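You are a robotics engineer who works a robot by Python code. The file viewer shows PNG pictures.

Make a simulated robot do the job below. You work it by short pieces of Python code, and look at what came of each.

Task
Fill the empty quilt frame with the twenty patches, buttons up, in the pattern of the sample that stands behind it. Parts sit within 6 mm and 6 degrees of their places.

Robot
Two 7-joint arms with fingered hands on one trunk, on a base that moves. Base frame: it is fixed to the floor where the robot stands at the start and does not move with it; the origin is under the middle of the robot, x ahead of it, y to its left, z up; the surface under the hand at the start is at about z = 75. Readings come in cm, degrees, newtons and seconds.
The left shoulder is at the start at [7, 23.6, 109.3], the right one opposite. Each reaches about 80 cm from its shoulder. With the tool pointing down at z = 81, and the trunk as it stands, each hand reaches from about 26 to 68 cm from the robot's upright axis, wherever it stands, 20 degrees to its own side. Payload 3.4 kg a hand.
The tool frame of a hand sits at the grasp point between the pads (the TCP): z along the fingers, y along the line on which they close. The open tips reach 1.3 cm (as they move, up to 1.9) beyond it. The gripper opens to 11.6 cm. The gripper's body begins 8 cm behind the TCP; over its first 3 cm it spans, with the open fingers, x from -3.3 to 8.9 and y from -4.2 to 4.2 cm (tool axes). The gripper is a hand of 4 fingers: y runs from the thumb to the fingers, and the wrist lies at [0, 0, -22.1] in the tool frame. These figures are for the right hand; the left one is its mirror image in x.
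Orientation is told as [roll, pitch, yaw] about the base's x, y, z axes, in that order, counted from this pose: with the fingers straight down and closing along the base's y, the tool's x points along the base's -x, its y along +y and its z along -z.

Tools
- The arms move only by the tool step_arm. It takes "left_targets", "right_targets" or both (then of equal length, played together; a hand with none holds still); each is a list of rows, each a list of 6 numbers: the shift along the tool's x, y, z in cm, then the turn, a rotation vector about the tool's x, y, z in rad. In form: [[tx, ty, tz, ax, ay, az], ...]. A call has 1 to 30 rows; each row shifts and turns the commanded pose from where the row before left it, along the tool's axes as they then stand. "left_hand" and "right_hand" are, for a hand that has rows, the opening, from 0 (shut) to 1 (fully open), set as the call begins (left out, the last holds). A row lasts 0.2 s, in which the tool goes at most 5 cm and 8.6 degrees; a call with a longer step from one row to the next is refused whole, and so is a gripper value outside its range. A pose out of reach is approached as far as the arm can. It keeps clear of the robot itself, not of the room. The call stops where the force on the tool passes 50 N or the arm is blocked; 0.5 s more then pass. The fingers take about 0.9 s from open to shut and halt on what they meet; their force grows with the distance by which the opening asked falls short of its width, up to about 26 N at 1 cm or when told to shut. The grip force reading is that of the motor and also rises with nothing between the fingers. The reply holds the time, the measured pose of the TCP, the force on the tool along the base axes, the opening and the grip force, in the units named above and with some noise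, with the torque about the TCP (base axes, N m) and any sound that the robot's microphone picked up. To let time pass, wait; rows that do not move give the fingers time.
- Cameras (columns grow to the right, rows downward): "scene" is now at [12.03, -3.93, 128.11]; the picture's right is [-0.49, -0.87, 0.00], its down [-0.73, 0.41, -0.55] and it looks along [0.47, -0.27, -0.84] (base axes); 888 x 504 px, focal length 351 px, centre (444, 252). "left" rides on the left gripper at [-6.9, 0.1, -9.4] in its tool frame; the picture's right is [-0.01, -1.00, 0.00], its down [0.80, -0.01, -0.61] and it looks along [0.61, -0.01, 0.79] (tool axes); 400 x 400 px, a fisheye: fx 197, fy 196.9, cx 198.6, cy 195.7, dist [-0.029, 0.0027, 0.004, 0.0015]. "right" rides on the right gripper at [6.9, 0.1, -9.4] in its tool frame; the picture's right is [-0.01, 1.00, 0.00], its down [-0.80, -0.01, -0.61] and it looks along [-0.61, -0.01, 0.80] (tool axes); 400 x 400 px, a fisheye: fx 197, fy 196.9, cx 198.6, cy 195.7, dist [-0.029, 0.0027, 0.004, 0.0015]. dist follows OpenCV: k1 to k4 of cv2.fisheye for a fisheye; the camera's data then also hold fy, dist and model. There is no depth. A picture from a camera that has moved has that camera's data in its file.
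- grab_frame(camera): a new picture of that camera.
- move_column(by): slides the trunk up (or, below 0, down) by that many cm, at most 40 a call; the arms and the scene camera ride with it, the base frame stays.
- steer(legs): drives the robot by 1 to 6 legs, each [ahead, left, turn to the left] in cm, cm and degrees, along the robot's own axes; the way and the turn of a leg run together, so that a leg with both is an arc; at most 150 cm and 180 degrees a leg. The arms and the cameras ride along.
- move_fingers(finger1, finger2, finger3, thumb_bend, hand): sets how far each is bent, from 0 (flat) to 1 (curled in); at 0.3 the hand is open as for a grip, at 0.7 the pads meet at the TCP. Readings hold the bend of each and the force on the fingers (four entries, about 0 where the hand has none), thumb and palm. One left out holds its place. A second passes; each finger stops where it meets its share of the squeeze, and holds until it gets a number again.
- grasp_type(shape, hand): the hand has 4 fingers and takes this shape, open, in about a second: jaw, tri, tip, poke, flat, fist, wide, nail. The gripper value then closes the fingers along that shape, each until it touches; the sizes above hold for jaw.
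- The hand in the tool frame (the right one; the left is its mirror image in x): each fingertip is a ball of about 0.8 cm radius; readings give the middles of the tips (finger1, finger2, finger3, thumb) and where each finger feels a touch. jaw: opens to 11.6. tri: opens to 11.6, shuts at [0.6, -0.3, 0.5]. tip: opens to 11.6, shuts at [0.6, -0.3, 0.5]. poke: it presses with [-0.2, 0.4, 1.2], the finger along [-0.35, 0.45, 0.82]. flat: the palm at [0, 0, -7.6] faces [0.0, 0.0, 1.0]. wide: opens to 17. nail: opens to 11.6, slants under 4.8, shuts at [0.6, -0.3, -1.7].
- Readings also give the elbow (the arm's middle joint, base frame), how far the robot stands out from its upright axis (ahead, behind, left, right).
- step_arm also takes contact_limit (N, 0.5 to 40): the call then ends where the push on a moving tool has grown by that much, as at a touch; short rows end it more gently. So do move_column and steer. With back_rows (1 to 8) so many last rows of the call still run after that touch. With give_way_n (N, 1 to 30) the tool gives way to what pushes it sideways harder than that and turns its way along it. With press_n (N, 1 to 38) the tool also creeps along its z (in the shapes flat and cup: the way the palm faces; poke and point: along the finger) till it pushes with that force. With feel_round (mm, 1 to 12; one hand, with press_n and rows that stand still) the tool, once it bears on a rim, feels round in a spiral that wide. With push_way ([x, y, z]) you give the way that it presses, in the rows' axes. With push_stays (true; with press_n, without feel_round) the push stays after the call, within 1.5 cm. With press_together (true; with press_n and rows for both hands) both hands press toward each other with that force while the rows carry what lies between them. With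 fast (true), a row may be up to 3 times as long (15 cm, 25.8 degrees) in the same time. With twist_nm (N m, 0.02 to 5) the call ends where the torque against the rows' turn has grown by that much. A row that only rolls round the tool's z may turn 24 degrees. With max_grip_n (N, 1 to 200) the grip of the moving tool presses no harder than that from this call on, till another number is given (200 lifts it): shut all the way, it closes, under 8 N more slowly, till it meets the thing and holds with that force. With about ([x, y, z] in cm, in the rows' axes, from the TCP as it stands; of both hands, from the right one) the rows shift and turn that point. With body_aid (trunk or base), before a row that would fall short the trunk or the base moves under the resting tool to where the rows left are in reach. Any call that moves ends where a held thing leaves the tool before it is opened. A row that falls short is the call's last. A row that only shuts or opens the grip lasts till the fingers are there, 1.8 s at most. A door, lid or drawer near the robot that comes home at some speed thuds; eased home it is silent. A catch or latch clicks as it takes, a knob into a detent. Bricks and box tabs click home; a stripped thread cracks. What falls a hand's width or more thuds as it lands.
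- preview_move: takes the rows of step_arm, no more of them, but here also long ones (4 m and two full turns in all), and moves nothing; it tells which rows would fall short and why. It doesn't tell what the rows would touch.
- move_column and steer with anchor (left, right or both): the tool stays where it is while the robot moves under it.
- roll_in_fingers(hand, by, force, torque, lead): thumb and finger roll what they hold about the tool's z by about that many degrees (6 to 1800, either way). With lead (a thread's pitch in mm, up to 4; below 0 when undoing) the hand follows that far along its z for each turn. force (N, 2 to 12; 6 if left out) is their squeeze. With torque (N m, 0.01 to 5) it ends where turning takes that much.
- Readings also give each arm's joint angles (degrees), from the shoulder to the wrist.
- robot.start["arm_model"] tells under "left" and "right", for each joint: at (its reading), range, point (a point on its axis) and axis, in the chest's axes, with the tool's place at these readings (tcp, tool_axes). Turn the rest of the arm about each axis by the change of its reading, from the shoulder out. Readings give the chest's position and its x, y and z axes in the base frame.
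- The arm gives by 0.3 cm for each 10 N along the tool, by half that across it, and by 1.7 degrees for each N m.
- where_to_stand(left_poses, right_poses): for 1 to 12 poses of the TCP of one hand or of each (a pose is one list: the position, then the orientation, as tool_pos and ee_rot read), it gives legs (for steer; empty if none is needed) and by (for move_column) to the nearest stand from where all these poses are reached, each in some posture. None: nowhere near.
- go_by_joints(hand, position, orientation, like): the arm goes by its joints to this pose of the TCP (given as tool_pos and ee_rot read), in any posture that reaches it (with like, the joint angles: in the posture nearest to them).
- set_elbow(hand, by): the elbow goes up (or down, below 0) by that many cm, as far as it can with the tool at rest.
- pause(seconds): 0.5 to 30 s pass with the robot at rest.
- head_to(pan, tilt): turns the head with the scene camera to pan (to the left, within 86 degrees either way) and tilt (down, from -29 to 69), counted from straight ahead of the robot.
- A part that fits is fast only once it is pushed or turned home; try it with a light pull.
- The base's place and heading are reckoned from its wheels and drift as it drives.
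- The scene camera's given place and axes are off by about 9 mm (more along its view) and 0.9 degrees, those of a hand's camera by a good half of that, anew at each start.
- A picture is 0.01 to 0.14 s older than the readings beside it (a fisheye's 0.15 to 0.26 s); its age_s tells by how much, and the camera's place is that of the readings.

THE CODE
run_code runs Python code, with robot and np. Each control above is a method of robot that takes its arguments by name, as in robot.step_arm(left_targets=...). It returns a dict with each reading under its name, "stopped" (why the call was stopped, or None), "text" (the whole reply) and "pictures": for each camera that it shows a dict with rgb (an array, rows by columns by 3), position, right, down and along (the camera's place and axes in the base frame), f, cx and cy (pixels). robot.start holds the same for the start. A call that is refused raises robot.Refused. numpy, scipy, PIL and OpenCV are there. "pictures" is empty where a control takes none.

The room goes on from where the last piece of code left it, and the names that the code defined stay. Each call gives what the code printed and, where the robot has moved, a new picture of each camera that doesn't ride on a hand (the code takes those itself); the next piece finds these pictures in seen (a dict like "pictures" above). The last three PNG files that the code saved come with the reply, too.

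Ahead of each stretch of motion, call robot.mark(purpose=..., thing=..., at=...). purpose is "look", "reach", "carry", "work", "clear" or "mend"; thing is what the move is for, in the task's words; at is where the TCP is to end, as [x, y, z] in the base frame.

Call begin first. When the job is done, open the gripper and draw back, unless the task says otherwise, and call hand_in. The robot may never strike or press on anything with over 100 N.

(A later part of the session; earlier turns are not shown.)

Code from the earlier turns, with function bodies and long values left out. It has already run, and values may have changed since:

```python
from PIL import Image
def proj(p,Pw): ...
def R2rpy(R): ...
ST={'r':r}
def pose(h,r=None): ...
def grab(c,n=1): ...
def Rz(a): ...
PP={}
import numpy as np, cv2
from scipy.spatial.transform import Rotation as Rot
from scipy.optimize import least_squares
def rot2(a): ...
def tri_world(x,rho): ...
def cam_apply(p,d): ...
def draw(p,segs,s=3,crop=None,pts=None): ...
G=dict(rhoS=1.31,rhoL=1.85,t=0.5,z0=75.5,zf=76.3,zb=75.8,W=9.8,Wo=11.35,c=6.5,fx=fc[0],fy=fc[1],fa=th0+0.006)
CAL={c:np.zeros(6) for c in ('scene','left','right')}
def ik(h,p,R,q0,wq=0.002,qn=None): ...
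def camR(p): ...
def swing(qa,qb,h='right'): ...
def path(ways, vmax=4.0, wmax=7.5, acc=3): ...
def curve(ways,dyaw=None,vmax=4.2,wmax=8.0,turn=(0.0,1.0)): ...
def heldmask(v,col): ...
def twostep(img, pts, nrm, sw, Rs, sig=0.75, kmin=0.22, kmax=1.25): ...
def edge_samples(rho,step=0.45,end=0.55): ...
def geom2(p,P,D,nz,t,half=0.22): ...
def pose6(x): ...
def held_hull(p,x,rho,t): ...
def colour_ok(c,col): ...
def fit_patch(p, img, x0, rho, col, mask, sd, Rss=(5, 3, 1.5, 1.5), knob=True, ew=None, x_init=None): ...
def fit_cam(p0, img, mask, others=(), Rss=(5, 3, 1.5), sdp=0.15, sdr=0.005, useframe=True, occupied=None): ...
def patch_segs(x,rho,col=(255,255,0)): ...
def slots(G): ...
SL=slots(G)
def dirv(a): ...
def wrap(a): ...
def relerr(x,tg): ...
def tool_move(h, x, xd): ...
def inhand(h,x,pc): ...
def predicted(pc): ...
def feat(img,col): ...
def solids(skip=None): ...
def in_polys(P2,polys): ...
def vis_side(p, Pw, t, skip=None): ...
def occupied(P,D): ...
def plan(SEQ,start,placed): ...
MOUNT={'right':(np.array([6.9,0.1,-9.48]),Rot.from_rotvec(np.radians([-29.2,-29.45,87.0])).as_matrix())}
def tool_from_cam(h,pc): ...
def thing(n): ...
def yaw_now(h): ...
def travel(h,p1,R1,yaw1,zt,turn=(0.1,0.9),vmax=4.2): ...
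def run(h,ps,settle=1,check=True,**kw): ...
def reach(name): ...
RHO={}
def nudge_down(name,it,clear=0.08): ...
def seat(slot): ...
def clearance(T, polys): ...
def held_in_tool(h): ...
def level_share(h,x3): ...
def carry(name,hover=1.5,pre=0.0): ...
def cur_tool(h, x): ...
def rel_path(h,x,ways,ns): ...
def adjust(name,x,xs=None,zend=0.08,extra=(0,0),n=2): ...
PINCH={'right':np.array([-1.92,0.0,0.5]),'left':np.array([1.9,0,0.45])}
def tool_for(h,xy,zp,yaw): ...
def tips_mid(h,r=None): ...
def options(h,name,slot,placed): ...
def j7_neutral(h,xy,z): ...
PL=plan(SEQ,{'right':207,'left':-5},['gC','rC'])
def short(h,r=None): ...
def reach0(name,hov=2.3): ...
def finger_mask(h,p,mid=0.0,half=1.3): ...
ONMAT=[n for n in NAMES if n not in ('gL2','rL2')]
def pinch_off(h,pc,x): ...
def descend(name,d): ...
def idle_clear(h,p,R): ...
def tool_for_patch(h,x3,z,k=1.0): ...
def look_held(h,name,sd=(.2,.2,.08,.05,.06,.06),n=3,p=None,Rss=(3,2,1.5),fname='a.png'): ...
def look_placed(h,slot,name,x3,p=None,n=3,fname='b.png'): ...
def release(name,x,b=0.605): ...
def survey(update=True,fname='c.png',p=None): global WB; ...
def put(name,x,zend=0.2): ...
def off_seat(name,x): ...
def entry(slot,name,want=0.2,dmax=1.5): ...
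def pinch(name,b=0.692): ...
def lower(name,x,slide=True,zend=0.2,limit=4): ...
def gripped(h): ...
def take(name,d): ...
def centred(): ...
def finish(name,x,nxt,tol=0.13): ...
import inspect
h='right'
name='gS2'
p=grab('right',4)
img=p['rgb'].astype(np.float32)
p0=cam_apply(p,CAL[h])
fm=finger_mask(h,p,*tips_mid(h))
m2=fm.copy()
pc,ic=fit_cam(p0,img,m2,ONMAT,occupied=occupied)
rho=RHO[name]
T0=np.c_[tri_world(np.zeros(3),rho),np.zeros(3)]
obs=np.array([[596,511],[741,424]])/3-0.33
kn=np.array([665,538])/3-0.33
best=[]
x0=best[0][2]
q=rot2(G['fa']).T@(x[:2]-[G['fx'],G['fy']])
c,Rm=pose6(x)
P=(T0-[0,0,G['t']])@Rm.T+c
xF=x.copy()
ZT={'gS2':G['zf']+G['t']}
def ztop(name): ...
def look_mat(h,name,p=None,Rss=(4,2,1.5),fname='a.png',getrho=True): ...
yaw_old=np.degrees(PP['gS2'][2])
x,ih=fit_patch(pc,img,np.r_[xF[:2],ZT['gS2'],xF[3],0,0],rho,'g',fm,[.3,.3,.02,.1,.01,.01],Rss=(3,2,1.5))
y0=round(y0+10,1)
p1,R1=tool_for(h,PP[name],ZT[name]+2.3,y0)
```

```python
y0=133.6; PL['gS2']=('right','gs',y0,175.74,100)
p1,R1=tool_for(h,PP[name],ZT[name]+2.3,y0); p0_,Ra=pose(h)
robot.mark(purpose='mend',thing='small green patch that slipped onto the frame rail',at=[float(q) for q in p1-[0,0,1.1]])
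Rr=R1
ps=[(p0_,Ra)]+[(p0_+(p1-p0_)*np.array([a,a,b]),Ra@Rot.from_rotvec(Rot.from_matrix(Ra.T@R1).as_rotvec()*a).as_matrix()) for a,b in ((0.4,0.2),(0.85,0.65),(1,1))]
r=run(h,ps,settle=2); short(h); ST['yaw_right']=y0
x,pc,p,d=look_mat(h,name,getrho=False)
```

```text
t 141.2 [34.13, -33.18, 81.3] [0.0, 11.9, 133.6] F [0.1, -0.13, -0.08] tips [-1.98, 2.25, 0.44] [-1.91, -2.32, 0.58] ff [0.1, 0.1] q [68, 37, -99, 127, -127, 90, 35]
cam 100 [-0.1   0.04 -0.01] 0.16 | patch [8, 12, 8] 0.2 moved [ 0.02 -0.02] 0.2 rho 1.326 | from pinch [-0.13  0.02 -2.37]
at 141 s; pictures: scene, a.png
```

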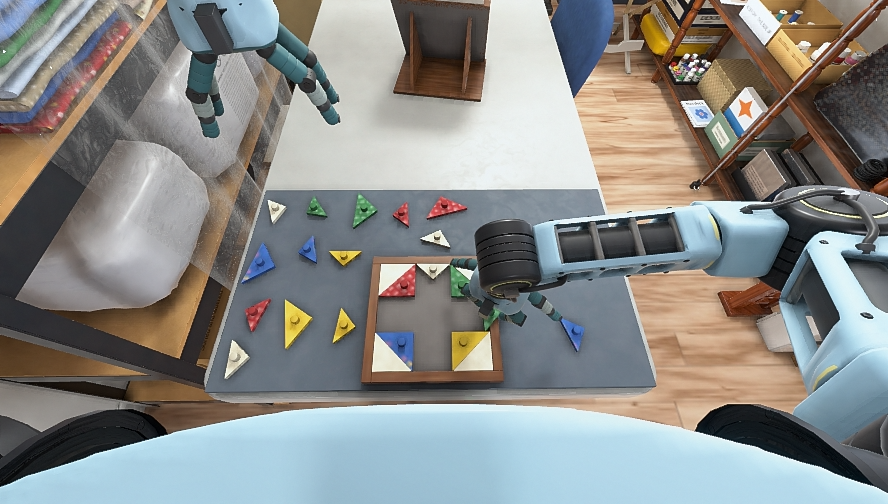

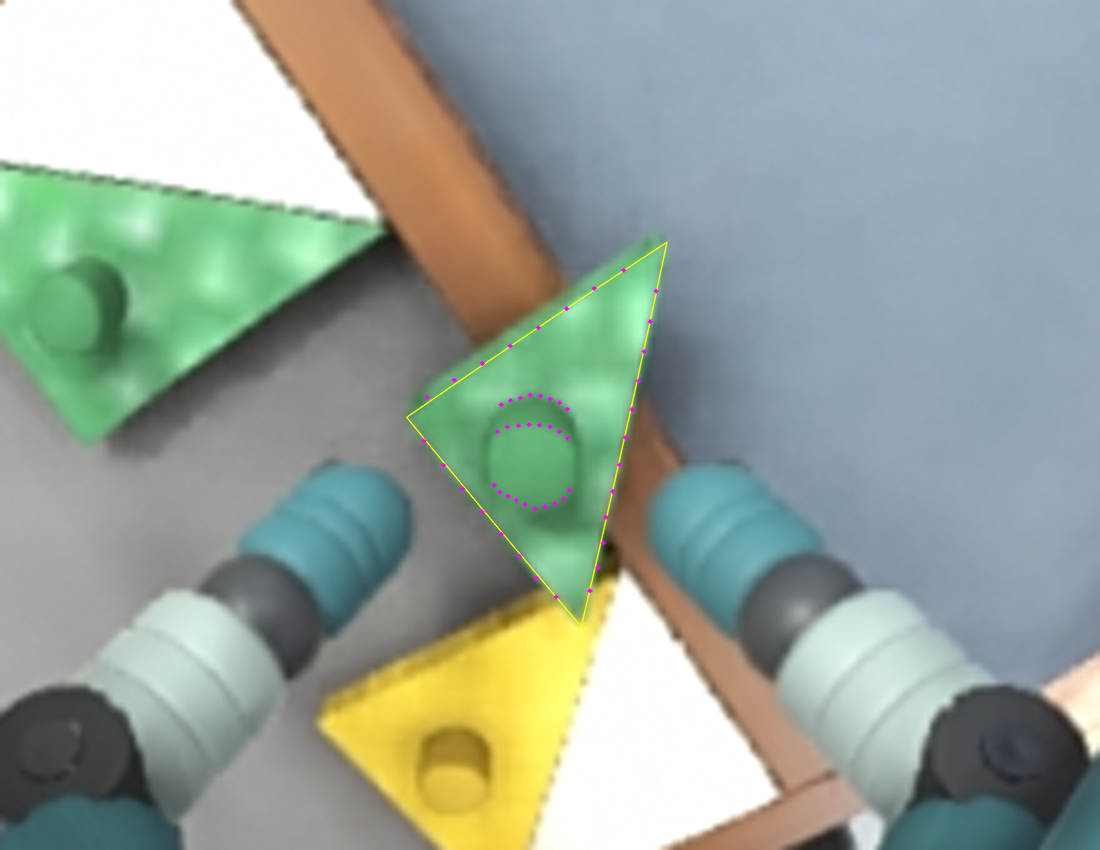

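```python
print(PINCH,CAL,MOUNT)
t,R=tool_from_cam(h,pc); f=np.array(ST['r']['right_fingertips'])
segs=[]
for k in (1,2):
    c=t+R@f[k]; v=c-pc['position']; v/=np.linalg.norm(v); a=np.cross(v,[0,0,1]); a/=np.linalg.norm(a); b=np.cross(v,a)
    segs.append((np.array([c+0.8*(a*np.cos(q)+b*np.sin(q)) for q in np.linspace(0,2*np.pi,30)]),(255,0,0)))
Image.fromarray(draw(pc,segs,10,(135,180,260,240))).save('a.png')
```

```text
{'right': array([-1.88,  0.  ,  0.5 ]), 'left': array([1.9 , 0.  , 0.45])} {'scene': array([ 2.73334333e-01,  3.53026873e-01, -2.06606100e+00,  1.04011493e-04,
        1.18422860e-02, -1.37359347e-04]), 'left': array([ 0.26292007,  0.46673882,  0.01977303,  0.00314583, -0.00061198,
        0.00412889]), 'right': array([ 0.1154357 ,  0.14024895,  0.91931894,  0.00651001,  0.00320028,
       -0.00271559])} {'right': (array([ 6.9 ,  0.1 , -9.48]), array([[-9.11795914e-03, -7.94233000e-01, -6.07544899e-01],
       [ 9.99958410e-01, -7.36408746e-03, -5.38030796e-03],
       [-2.00795644e-04, -6.07568689e-01,  7.94267113e-01]])), 'left': (array([-6.9 ,  0.1 , -9.48]), array([[-6.08354365e-03,  7.94502576e-01,  6.07230309e-01],
       [-9.99981370e-01, -5.13690208e-03, -3.29718124e-03],
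       [ 4.99663652e-04, -6.07239055e-01,  7.94519025e-01]]))}
at 141 s; pictures: a.png
```

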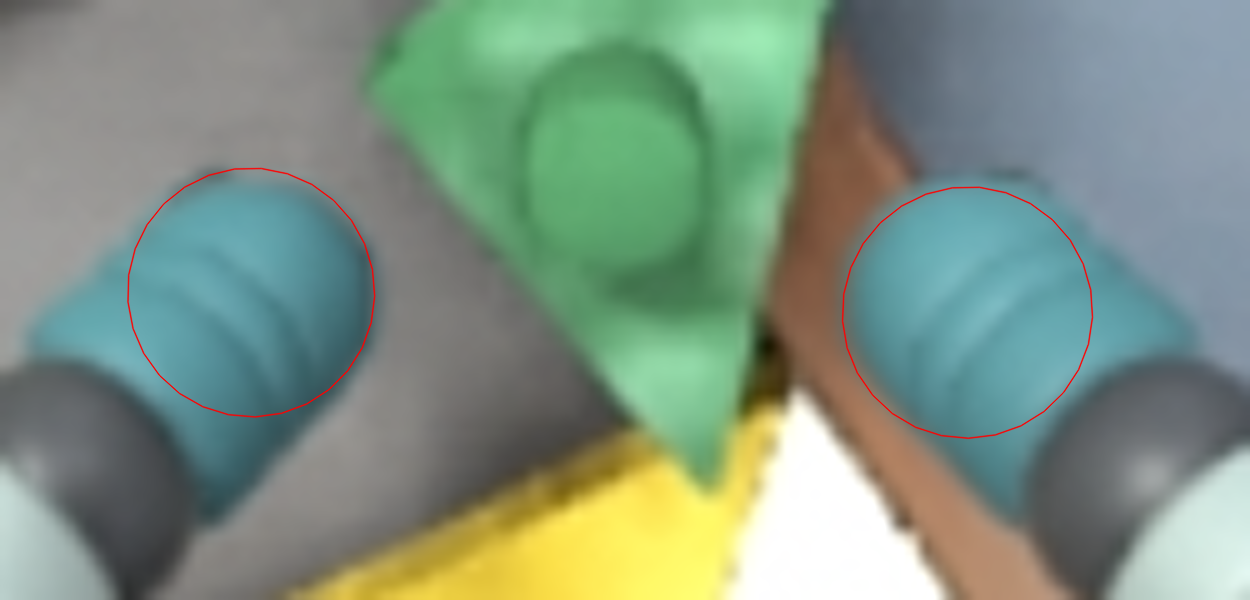

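```python
x,pc,p,d=descend(name,d); print(centred())
if centred():
    x,pc,p,d=pinch(name); print(ST['r']['text'])
```

```text
t 142.3 [34.4, -33.35, 80.08] [0.0, 11.9, 133.6] F [-0.2, -0.2, -0.1] tips [-1.98, 2.25, 0.44] [-1.91, -2.32, 0.58] ff [0.0, 0.0] q [67, 37, -100, 126, -129, 89, 35]
cam 98 [ 0.08 -0.    0.02] 0.2 | patch [6, 12, 8] 0.26 moved [-0.02  0.  ] 0.1 rho 1.326 | from pinch [ 0.24 -0.04 -1.13]
False
at 142 s; pictures: scene, a.png
```

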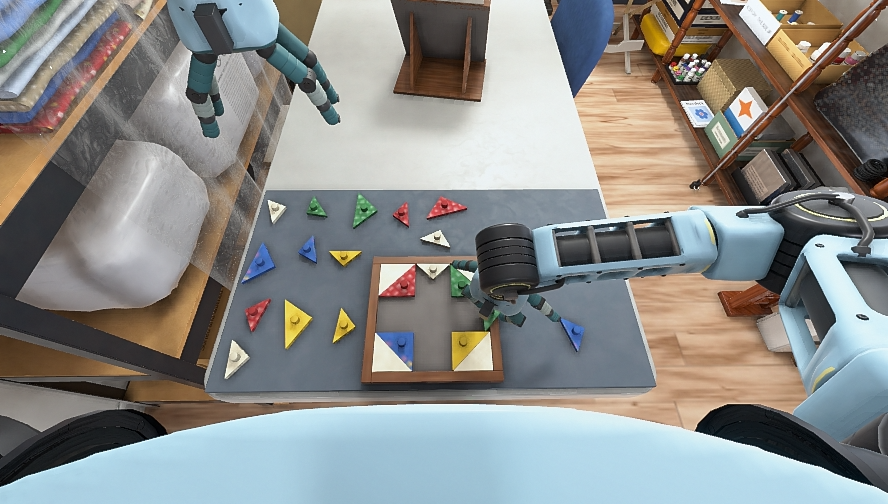

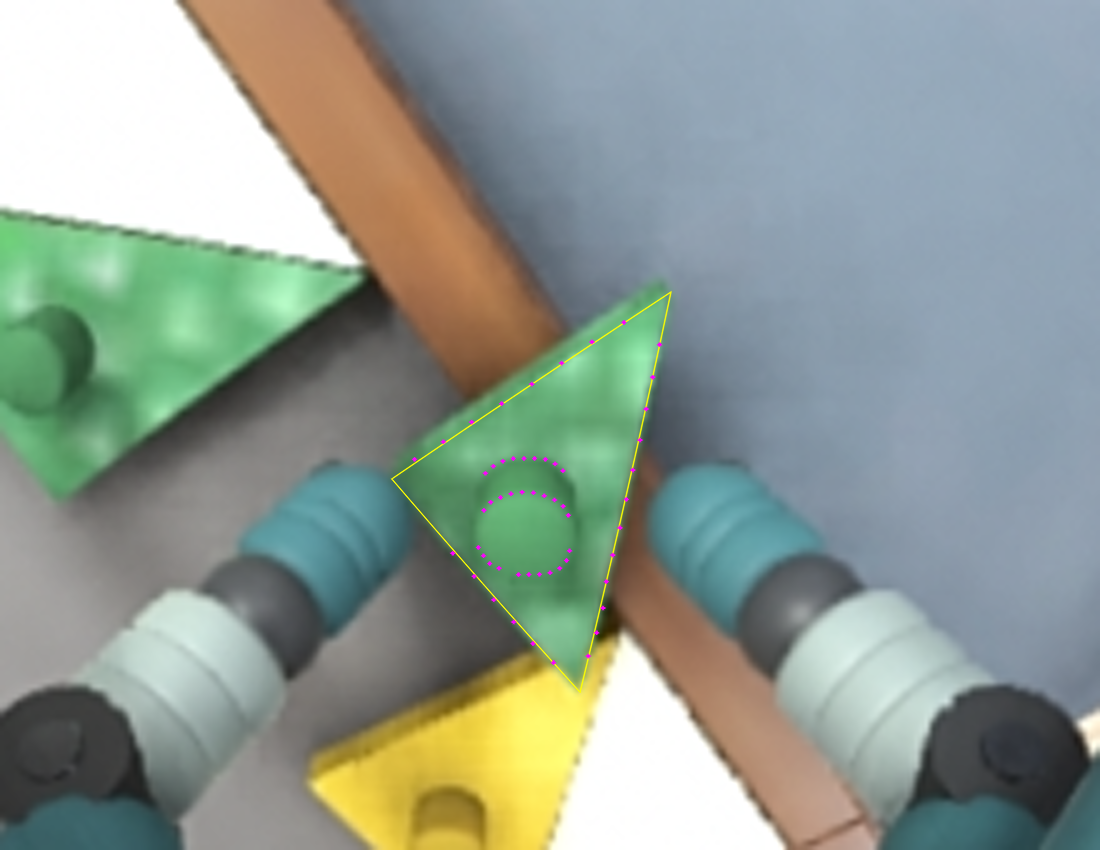

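```python
p0_,Ra=pose(h); dd=np.r_[d[:2]*0.9,0.0]
r=run(h,[(p0_,Ra),(p0_+dd,Ra)],settle=2,check=False); short(h)
x,pc,p,d=look_mat(h,name,Rss=(2,1.5),getrho=False)
if abs(ST['it'][0])<0.13:
    x,pc,p,d=pinch(name); print(ST['r']['text'])
```

```text
t 143.0 [34.24, -33.31, 80.07] [0.0, 11.9, 133.6] F [-0.15, 0.33, -0.3] tips [-1.98, 2.25, 0.44] [-1.91, -2.32, 0.58] ff [0.0, 0.0] q [67, 37, -100, 126, -129, 89, 35]
cam 92 [ 0.15 -0.09  0.14] 0.17 | patch [6, 12, 8] 0.23 moved [ 0.01 -0.  ] 0.0 rho 1.326 | from pinch [ 0.06 -0.1  -0.96]
t 144.4 [34.24, -33.29, 80.12] [0.0, 11.9, 133.6] F [0.2, 0.14, 0.4] tips [-1.88, 1.5, 0.58] [-1.9, -1.57, 0.68] ff [3.5, 3.3] q [67, 37, -100, 126, -129, 89, 35]
cam 96 [ 0.15 -0.03  0.18] 0.18 | patch [5, 7, 8] 0.21 moved [-0.23 -0.18] -3.6 rho 1.326 | from pinch [ 0.    0.2  -1.01]
t: 144.4
left_tool_pos: [52.77, -8.16, 109.68]
left_ee_rot: [0.1, 0.2, -4.8]
left_ft_force: [-0.5, 0.0, -0.2]
left_mean force: [-0.05, -0.04, -0.11]
left_ft_torque: [0.02, 0.0, -0.01]
left_finger_gap: 11.62
left_gripper_force: 0.1
left_shape: tip
left_bend: [0.3, 0.3, 0.3, 0.3]
left_finger forces: [0.0, 0.1, 0.0, 0.0, 0.1, 0.1]
left_fingertips: [[-1.95, 6.58, 0.51], [1.84, 6.59, 0.47], [1.91, -6.67, 0.39], [-1.89, -6.59, 0.45]]
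left_joint angles: [126.4, 44.8, -108.5, 99.9, -63.9, 93.9, -28.5]
left_elbow: [38.29, 18.46, 128.57]
right_tool_pos: [34.24, -33.29, 80.12]
right_ee_rot: [0.0, 11.9, 133.6]
right_ft_force: [-0.4, -0.1, 1.2]
right_mean force: [0.2, 0.14, 0.4]
right_ft_torque: [0.01, 0.04, -0.03]
right_finger_gap: 17.1
right_gripper_force: 3.9
right_shape: fingers
right_bend: [0.0, 0.65, 0.65, 0.1]
right_finger forces: [0.0, 3.5, 3.3, 0.0, 0.0, 0.0]
right_fingertips: [[1.9, 9.44, -1.39], [-1.88, 1.5, 0.58], [-1.9, -1.57, 0.68], [1.93, -9.09, -1.11]]
right_touch: [-, [-1.57, 1.27, 1.12], [-1.62, -1.69, 1.43], -]
right_joint angles: [67.2, 37.0, -99.8, 125.9, -128.8, 89.2, 35.1]
right_elbow: [21.77, -58.33, 107.26]
trunk travel left (down, up): [-67.4, 26.6]
robot x, y, heading: [3.77, -15.35, -14.5]
stands out: [55.3, 26.3, 48.2, 44.1]
chest position: [4.19, -14.88, 116.75]
chest axes: [[0.9678, -0.2518, -0.0025], [0.2518, 0.9678, -0.0004], [0.0025, -0.0002, 1.0]]
head pan, tilt: [-0.1, 60.1]
at 144 s; pictures: scene, a.png
```

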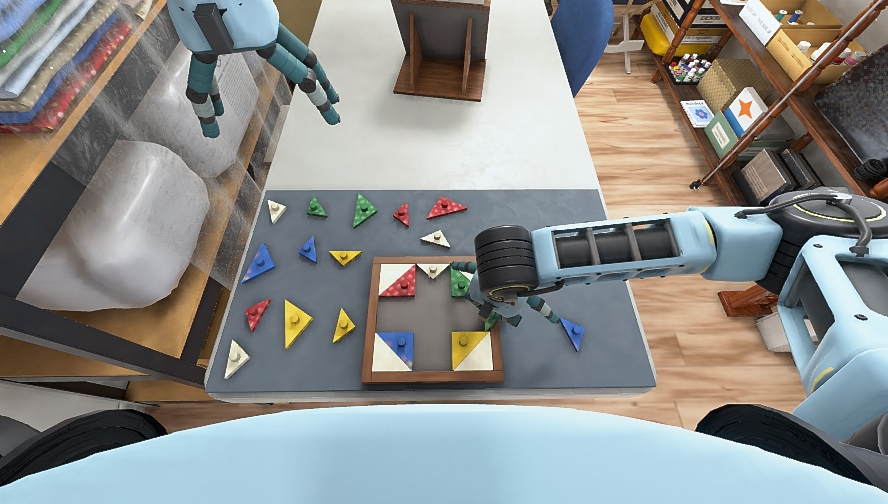

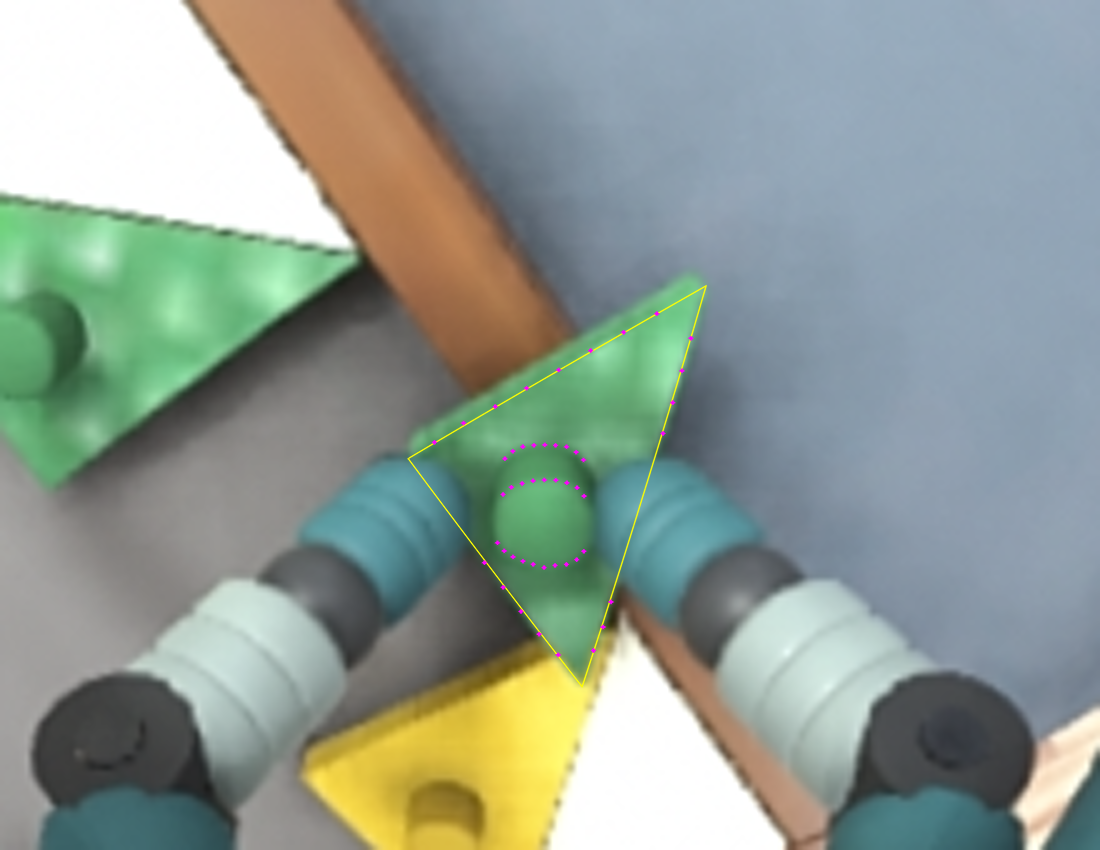

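```python
def tch(h,r=None):
    r=r or ST['r']; t=r.get(h+'_touch'); f=np.array(r[h+'_fingertips'])
    if t is None: return None
    return [None if t[k] is None or isinstance(t[k],str) else (np.array(t[k])-f[k]).round(2).tolist() for k in (1,2)]
print(ST['r']['right_touch'])
p0_,Ra=pose(h)
r=run(h,[(p0_+[0,0,z],Ra) for z in (0,0.1,0.2,0.35,0.6,0.9)],settle=2,check=False); short(h); print(tch(h))
x,pc,p=look_held(h,name,sd=(.25,.25,.1,.05,.1,.1),Rss=(5,3,2,1.5)); print(x[:3].round(2),np.degrees(x[3:]).round(1),held_in_tool(h)[0].round(2))
for i in range(2):
    ST['r']=robot.pause(seconds=1.0); short(h); print(tch(h))
    x,pc,p=look_held(h,name); print(x[:3].round(2),np.degrees(x[3:]).round(1),held_in_tool(h)[0].round(2))
    if not gripped(h): break
```

```text
[None, [-1.57, 1.27, 1.12], [-1.62, -1.69, 1.43], None]
t 146.0 [34.08, -33.07, 80.85] [0.0, 11.9, 133.6] F [0.18, 0.2, 0.3] tips [-1.91, 1.38, 0.58] [-1.93, -1.3, 0.6] ff [2.0, 2.3] q [68, 37, -99, 127, -128, 90, 35]
[[0.13, -0.5, 0.27], [0.03, 0.45, 0.24]]
cam 93 [ 0.12 -0.16  0.2 ] [ 0.04 -0.09 -0.08] 0.16 | patch [3, 7, 8] 0.18 sd [0.02 0.02 0.05] [0.3 0.8 1.4] slip [0.13 0.04 0.05] [ 0.9 -2.3  1.5]
[ 33.07 -31.86  78.97] [31.2 -2.3  1.5] [-2.02  0.05  1.46]
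t 147.0 [34.07, -33.05, 80.89] [0.0, 11.9, 133.6] F [-0.07, -0.11, -0.23] tips [-1.91, 1.38, 0.58] [-1.93, -1.3, 0.6] ff [2.0, 2.3] q [68, 37, -99, 127, -128, 90, 35]
[[0.06, -0.51, 0.17], [-0.01, 0.57, 0.17]]
cam 93 [ 0.1  -0.15  0.18] [ 0.02 -0.07 -0.09] 0.17 | patch [4, 7, 8] 0.2 sd [0.02 0.02 0.05] [0.3 0.7 1.3] slip [ 0.01 -0.01  0.02] [ 0.1 -0.1  0.3]
[ 33.08 -31.84  79.05] [31.2 -2.4  1.9] [-2.    0.04  1.44]
t 148.0 [34.08, -33.05, 80.89] [0.0, 11.9, 133.6] F [0.21, -0.12, 0.08] tips [-1.91, 1.38, 0.58] [-1.93, -1.3, 0.6] ff [2.0, 2.2] q [68, 37, -99, 127, -128, 90, 35]
[[0.11, -0.49, 0.28], [0.1, 0.56, 0.13]]
cam 92 [ 0.1  -0.15  0.18] [ 0.03 -0.07 -0.09] 0.16 | patch [4, 7, 8] 0.18 sd [0.02 0.02 0.05] [0.3 0.8 1.3] slip [ 0.   -0.    0.01] [0.  0.1 0.1]
[ 33.08 -31.84  79.05] [31.2 -2.3  2. ] [-2.    0.04  1.44]
at 148 s; pictures: scene, a.png
```

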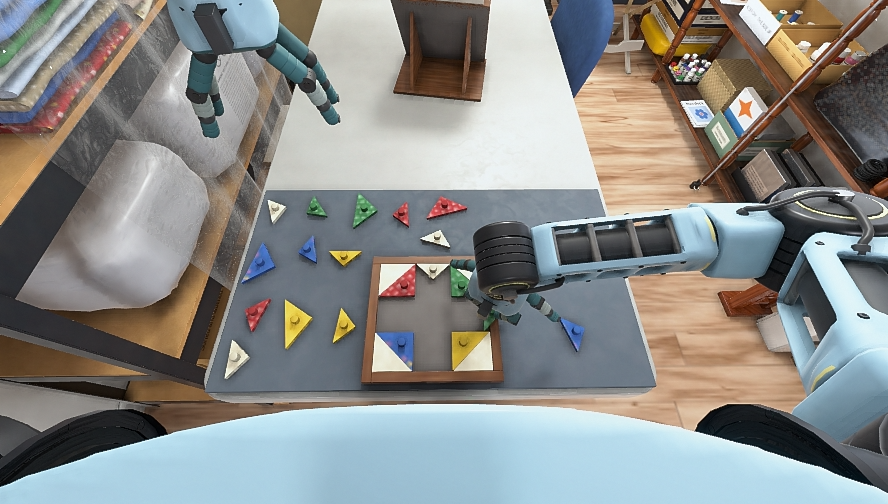

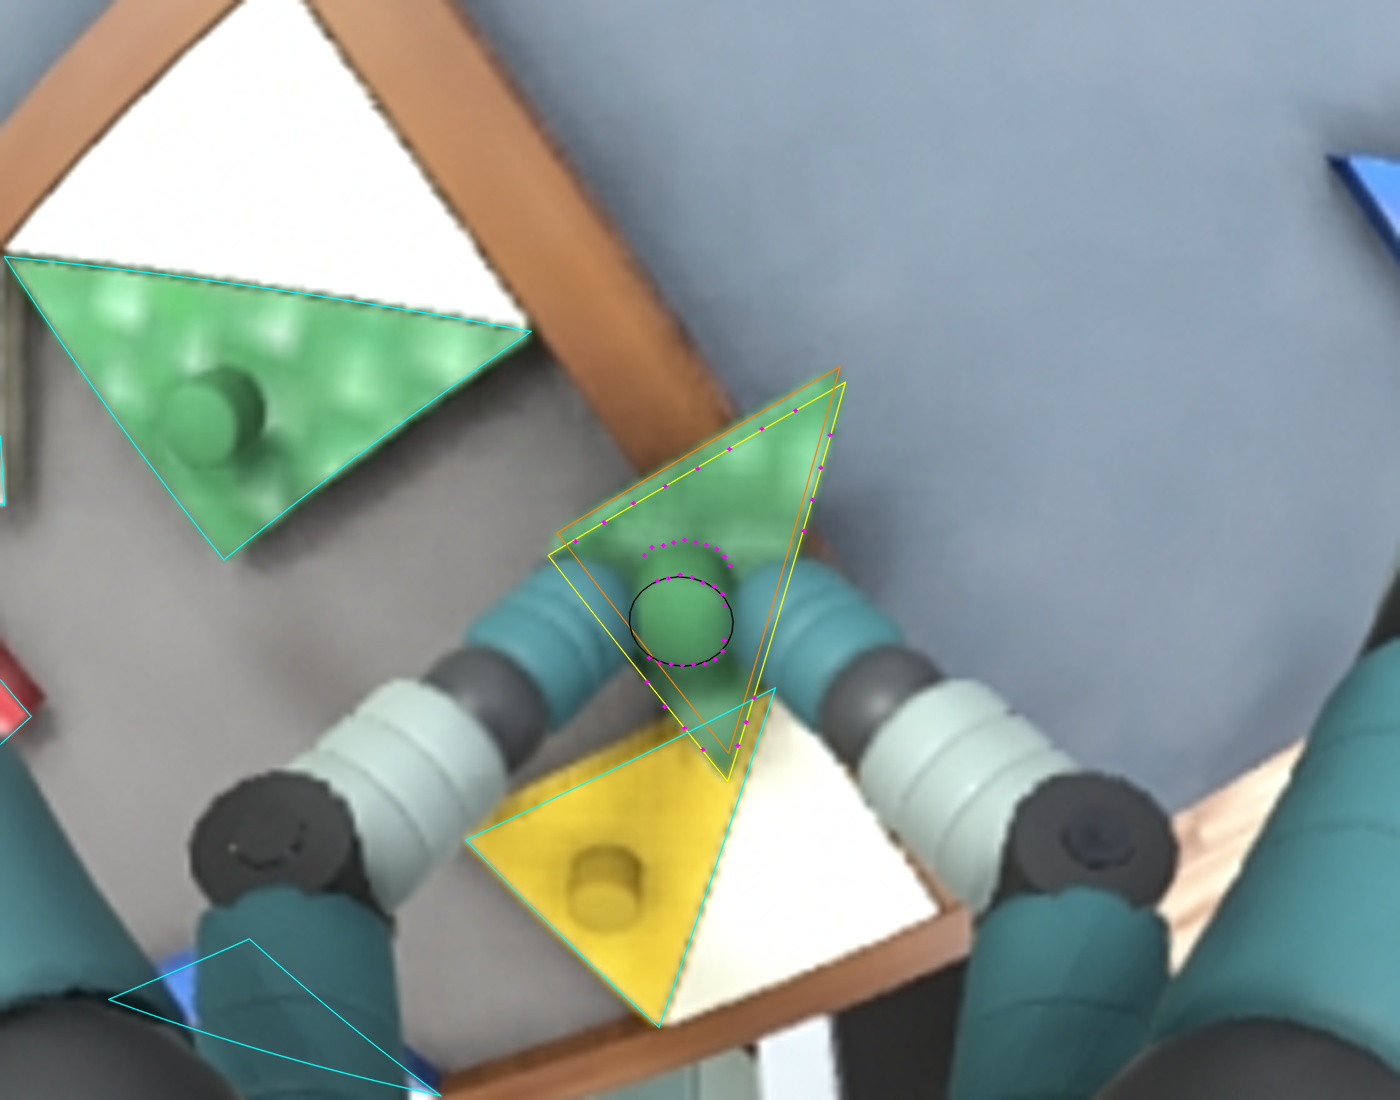

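```python
ZT.pop('gS2')
x,pc,p=carry('gS2'); print(tch('right'))
```

```text
t 150.0 [43.49, -25.57, 80.75] [-2.6, 10.1, 177.4] F [0.82, 0.53, -0.65] tips [-1.91, 1.38, 0.58] [-1.93, -1.3, 0.6] ff [2.1, 2.0] q [73, 23, -98, 106, -119, 75, -15]
aim [ 43.22 -25.48  80.69] 7 rows; entry offset [-0.39  0.32] clear 0.21 level 1
cam 106 [-0.01  0.08  0.07] [-0.01 -0.06  0.37] 0.2 | patch [4, 2, 8] 0.19 sd [0.04 0.02 0.07] [0.5 0.8 1.4] slip [ 0.03 -0.    0.08] [-0.1  1.5 -1.8]
along apex 0.23 across 0.14 z 1.79 yaw -0.7 tilt 1.5 -1.6 in tool [-1.96  0.04  1.36]
[[0.0, -0.55, 0.13], [0.15, 0.61, -0.01]]
at 150 s; pictures: scene, a.png
```

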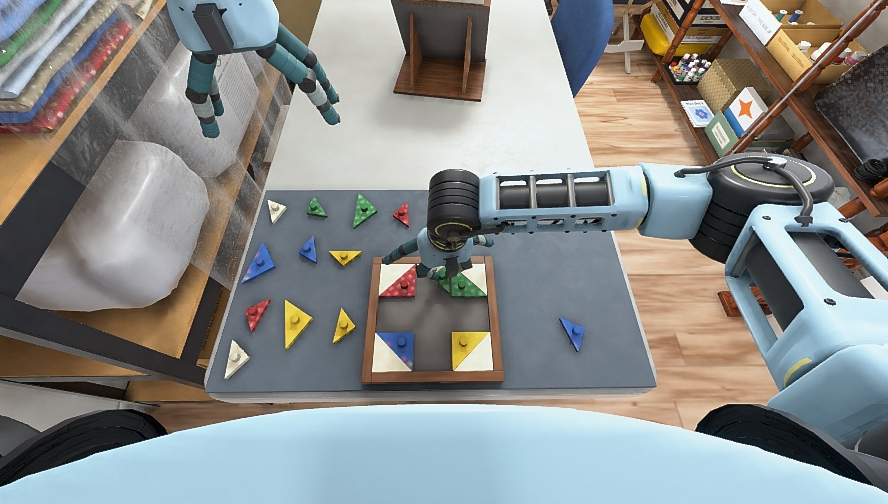

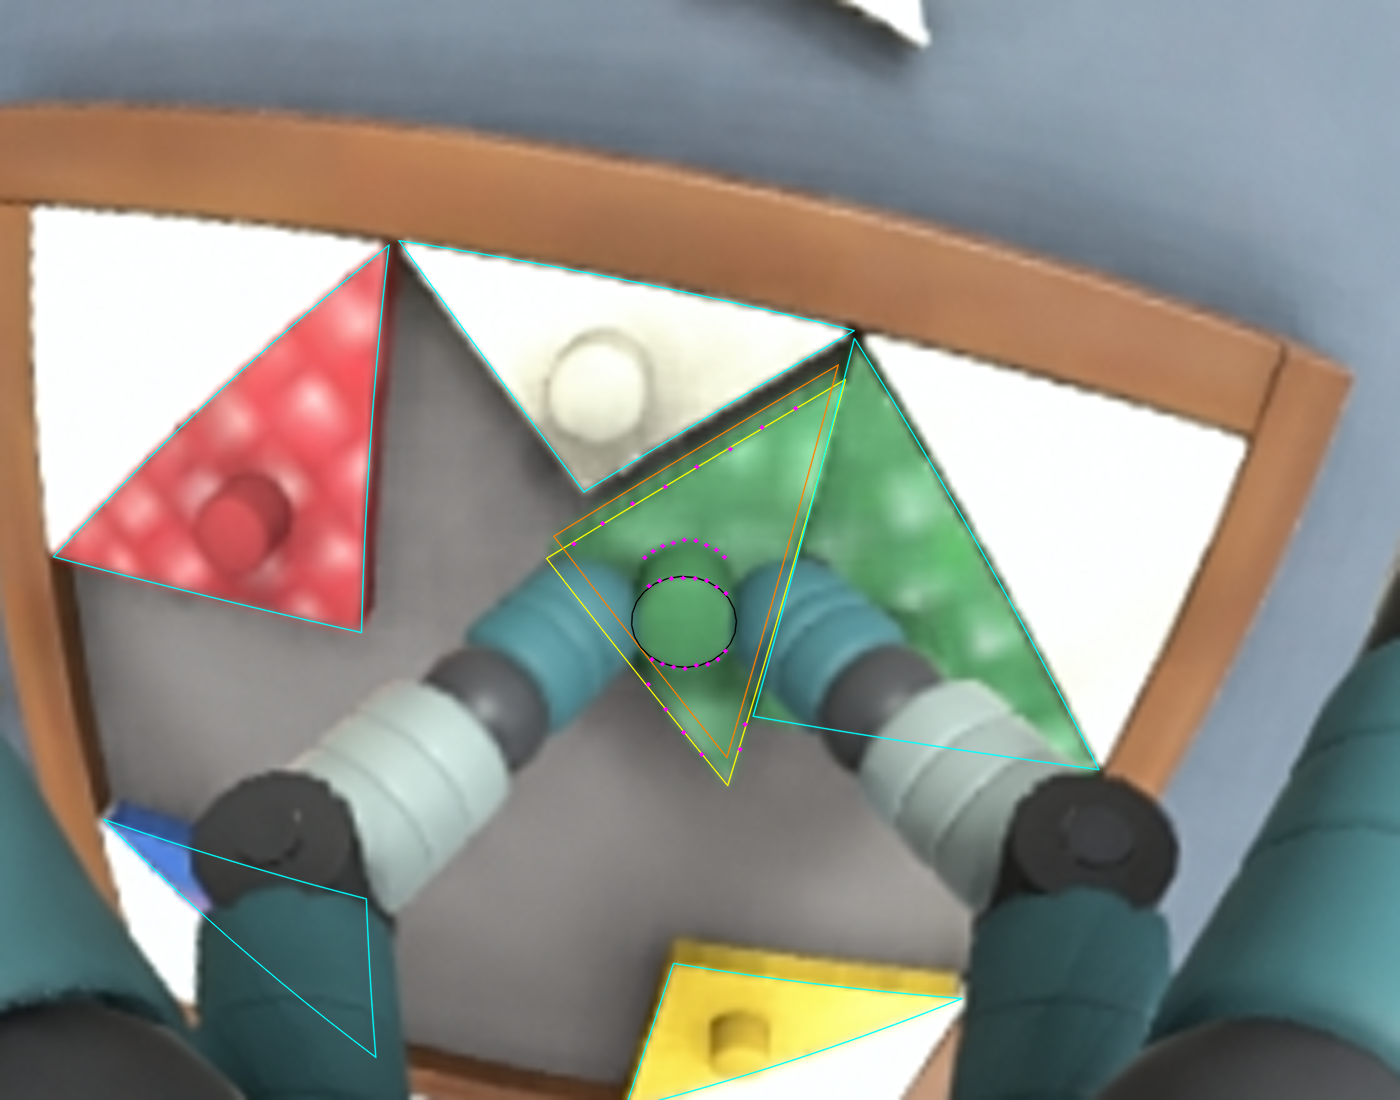

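```python
x,pc,p=put('gS2',x); print(tch('right'))
```

```text
STOPPED stopped in row 8 (right hand): the force on the tool changed by as much as was asked; the commanded pose now lies on the row's line, as far along as the tool got
t 152.1 [43.21, -25.62, 79.34] [-0.9, 11.0, 178.5] F [1.0, 0.9, 0.8] tips [-1.93, 1.39, 0.62] [-1.93, -1.3, 0.6] ff [2.8, 3.3] q [72, 22, -100, 105, -122, 75, -14]
cam 77 [0.03 0.   0.17] [ 0.09 -0.08  0.01] 0.17 | patch [4, 7, 4] 0.12 sd [0.04 0.01 0.06] [0.3 0.7 1.3] slip [0.01 0.01 0.03] [ 0.5 -0.4 -0.4]
along apex 0.17 across 0.27 z 0.13 yaw 1.0 tilt -0.3 -0.8 | from seat: along apex 0.26 across 0.40 z 0.13 yaw 1.0 tilt -0.3 -0.8 level 1 off 0.49
[[0.08, -0.58, 0.15], [-0.07, 0.23, 0.36]]
at 152 s; pictures: scene, a.png
```

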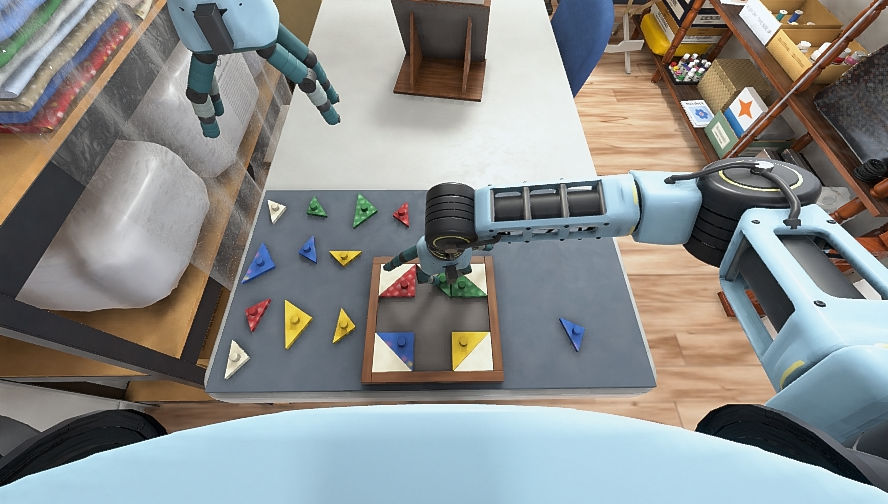

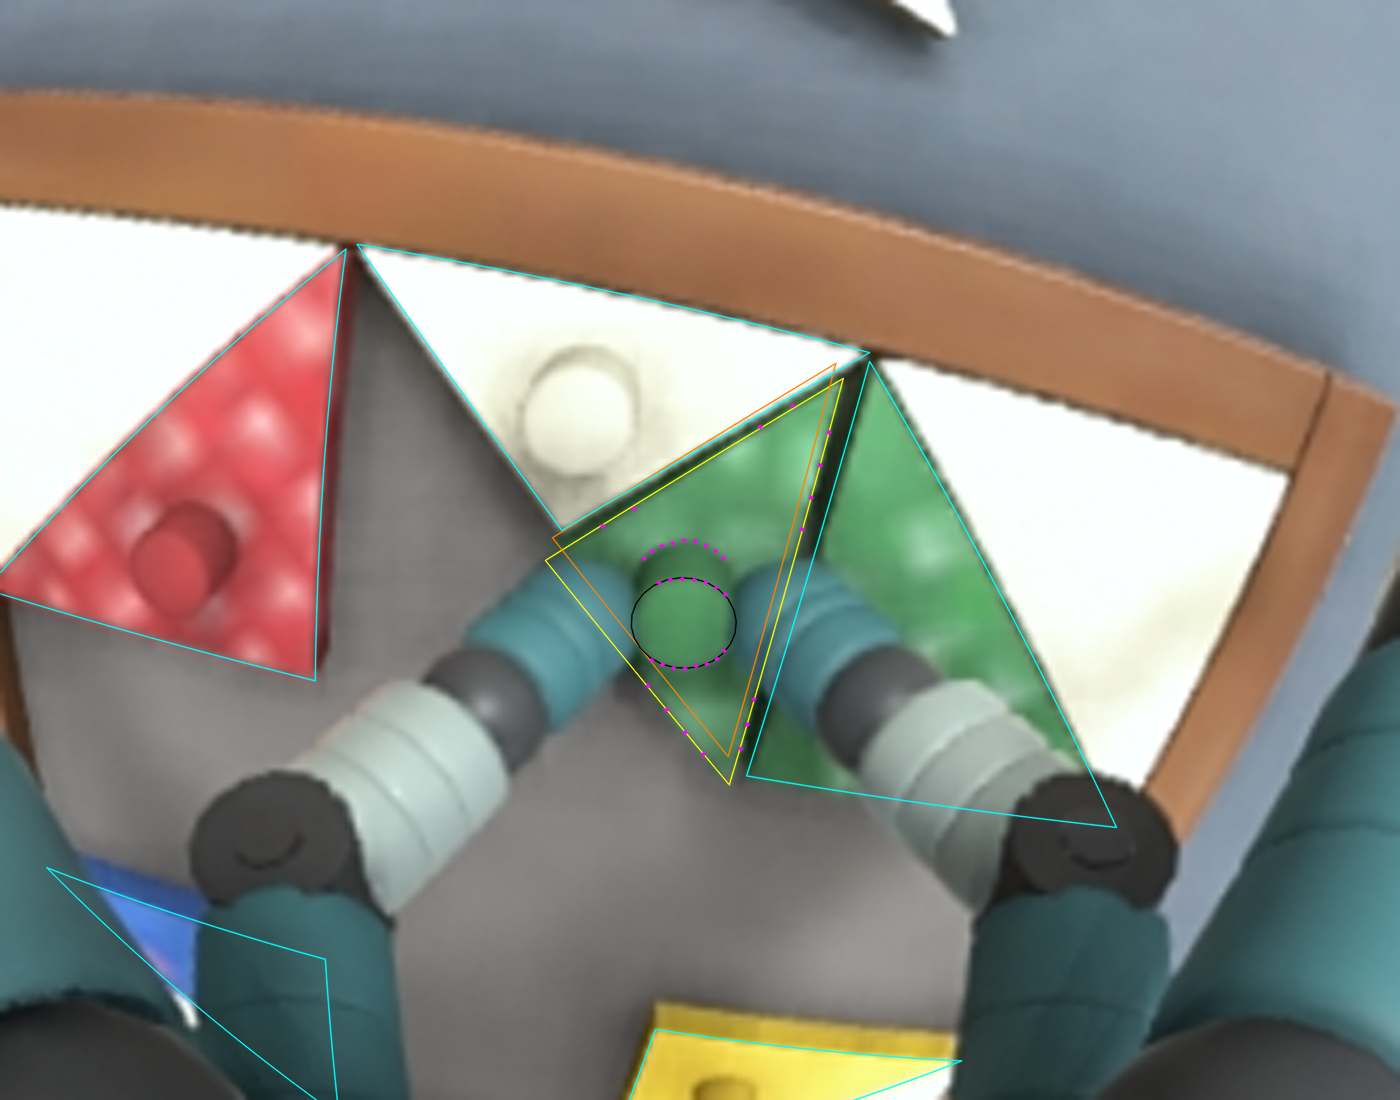

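```python
x,pc,p=adjust('gS2',x,zend=0.27,extra=(-0.02,-0.03)); print(tch('right'),off_seat('gS2',x))
```

```text
t 153.4 [43.46, -25.93, 79.48] [-0.9, 11.0, 177.4] F [-0.07, 0.14, -0.13] tips [-1.93, 1.39, 0.62] [-1.93, -1.3, 0.6] ff [1.7, 2.5] q [72, 22, -100, 105, -121, 75, -14]
cam 81 [-0.02  0.01  0.1 ] [ 0.1  -0.07 -0.03] 0.14 | patch [4, 0, 4] 0.11 sd [0.04 0.02 0.07] [0.9 1.1 1.9] slip [0.01 0.03 0.02] [-0.7 -0.5  0.1]
along apex -0.08 across -0.10 z 0.33 yaw -0.8 tilt -0.7 -0.6 | from seat: along apex 0.01 across 0.03 z 0.33 yaw -0.8 tilt -0.7 -0.6
[[0.03, -0.66, 0.07], [-0.06, 0.43, 0.07]] 0.06922610474170367
at 153 s; pictures: scene, a.png
```

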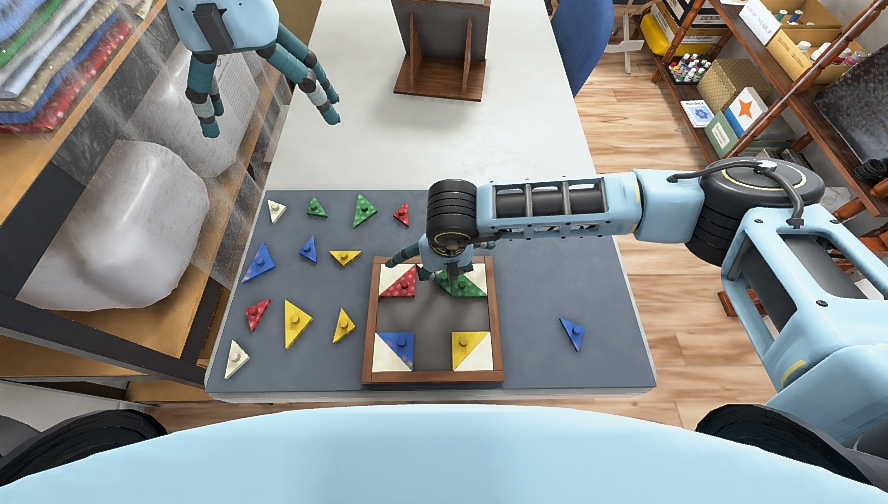

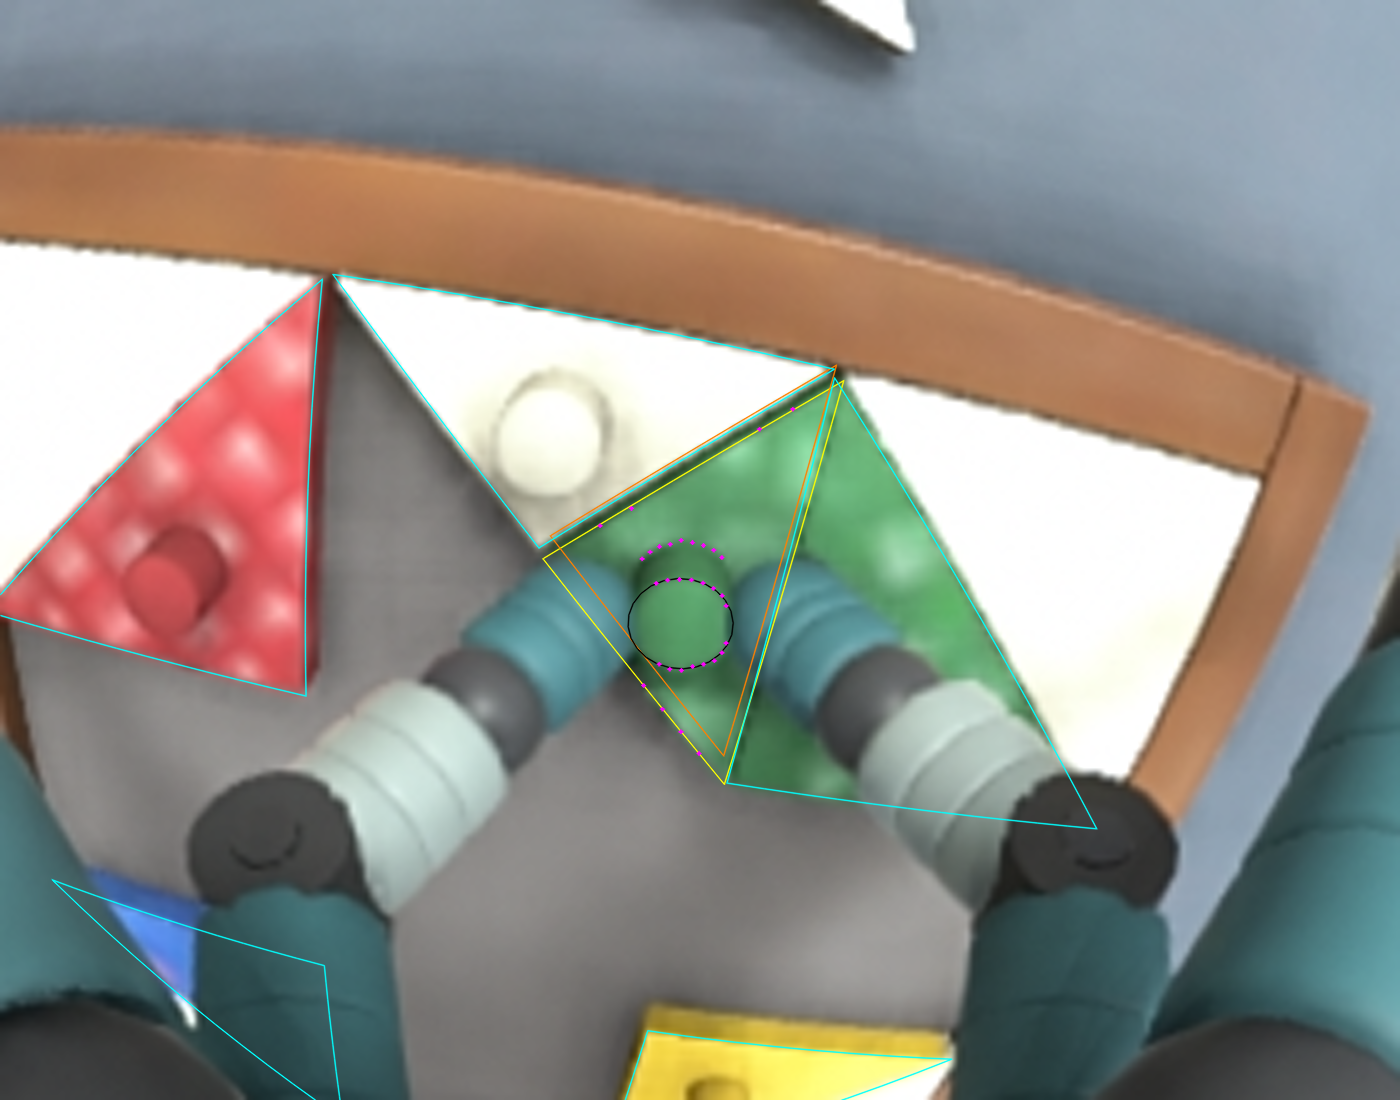

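```python
GRIPZ=1.03; OPEN=0.63
def descend(name,d):
    h=PL[name][0]; p0,Ra=pose(h); d=d+[0,0,GRIPZ]
    prof=((0,0),(0.65,0.35),(1,0.72),(1,0.93),(1,1)) if abs(d[2])>0.5 else ((0,0),(1,1))
    r=run(h,[(p0+d*[a,a,b],Ra) for a,b in prof],settle=2,check=False); short(h)
    return look_mat(h,name,Rss=(2,1.5),getrho=False)
def centred(): it=ST['it']; return ST['fitok'] and abs(it[0])<0.2 and abs(it[1])<0.3 and -0.09<it[2]+GRIPZ<0.15
def gap(h): f=ST['r'][h+'_fingertips']; return f[1][1]-f[2][1]
def gripped(h):
    r=ST['r']; ff=r[h+'_finger forces']
    return 2.35<gap(h)<2.85 and min(ff[1:3])>1.2
def pinch(name,b=0.692):
    h=PL[name][0]
    r=ST['r']=robot.move_fingers(finger2=b,finger3=b,hand=h); short(h); print('touch',tch(h))
    for i in range(4):
        if gap(h)<2.85: break
        p0,Ra=pose(h); run(h,[(p0,Ra),(p0+[0,0,0.1],Ra)],settle=2,check=False); short(h); print('touch',tch(h))
    return look_mat(h,name,Rss=(5,3,1.5),getrho=False)
def grip(name,d):
    h=PL[name][0]
    assert ST['fitok'] and np.linalg.norm(d[:2])<0.7
    x,pc,p,d=descend(name,d)
    if not centred():
        assert ST['fitok']; x,pc,p,d=descend(name,d); assert centred()
    return pinch(name)
def take(name,d):
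    h=PL[name][0]; x,pc,p,d=grip(name,d)
    assert gripped(h) and ST['fitok'] and ST['it'][2]>-1.15
    out=carry(name); print('touch',tch(h)); return out
def put(name,x,zend=0.3):
    h,slot=PL[name][:2]
    assert ST['fitok'] and np.linalg.norm(x[:2]-ST['entry'][:2])<0.7 and np.abs(np.degrees(x[4:6])).max()<12
    return lower(name,x,zend=zend)
def finish(name,x,nxt,tol=0.13):
    assert off_seat(name,x)<tol and x[2]-G['zf']<0.42 and ST['fitok']
    release(name,x,OPEN)
    if nxt:
        reach0(nxt); out=look_mat(PL[nxt][0],nxt); survey(); return out
x,pc,p,d=finish('gS2',x,'rL1')
```

```text
t 154.3 [43.49, -26.07, 79.59] [-0.9, 11.0, 177.4] F [-0.54, 0.26, -0.12] tips [-1.88, 1.81, 0.42] [-1.96, -1.77, 0.51] ff [0.0, 0.0] q [72, 22, -100, 105, -122, 75, -14]
placed: cam 73 0.16 | patch [4, 0, 5] 0.14 along apex -0.09 across -0.03 z 0.01 yaw -0.7 tilt -0.1 -0.1
t 156.7 [60.23, -31.61, 79.6] [-0.1, 12.0, 142.2] F [0.35, -0.2, -0.32] tips [-1.88, 1.81, 0.42] [-1.96, -1.77, 0.51] ff [0.0, 0.1] q [73, 1, -92, 50, -114, 74, -14]
aim [ 60.29 -31.63  79.82] 7 rows
cam 40 [-0.04  0.01 -0.04] 0.15 | patch [4, 14, 12] 0.14 moved [ 0.02 -0.03] 0.2 rho 1.911 | from pinch [-0.02  0.1  -2.07]
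survey cam 326 [-0.09 -0.1  -0.09] 0.12
gC [12, 18, 0] [-0.07 0.09 0.0] was [-0.02 0.03 0.5]
rC [12, 18, 11] [-0.03 0.01 -0.1] was [-0.04 0.03 0.0]
yC [12, 18, 12] [-0.00 0.07 -0.1] was [-0.04 0.10 -0.5]
bC [12, 15, 11] [0.02 -0.08 0.1] was [-0.01 -0.08 -0.0]
wT [8, 8, 8] [-0.07 0.03 -0.5] was [-0.06 0.04 -0.4]
gs [8, 0, 6] [-0.10 -0.08 -0.4] was [-0.09 -0.03 -0.7]
at 157 s; pictures: scene, b.png, a.png, c.png
```

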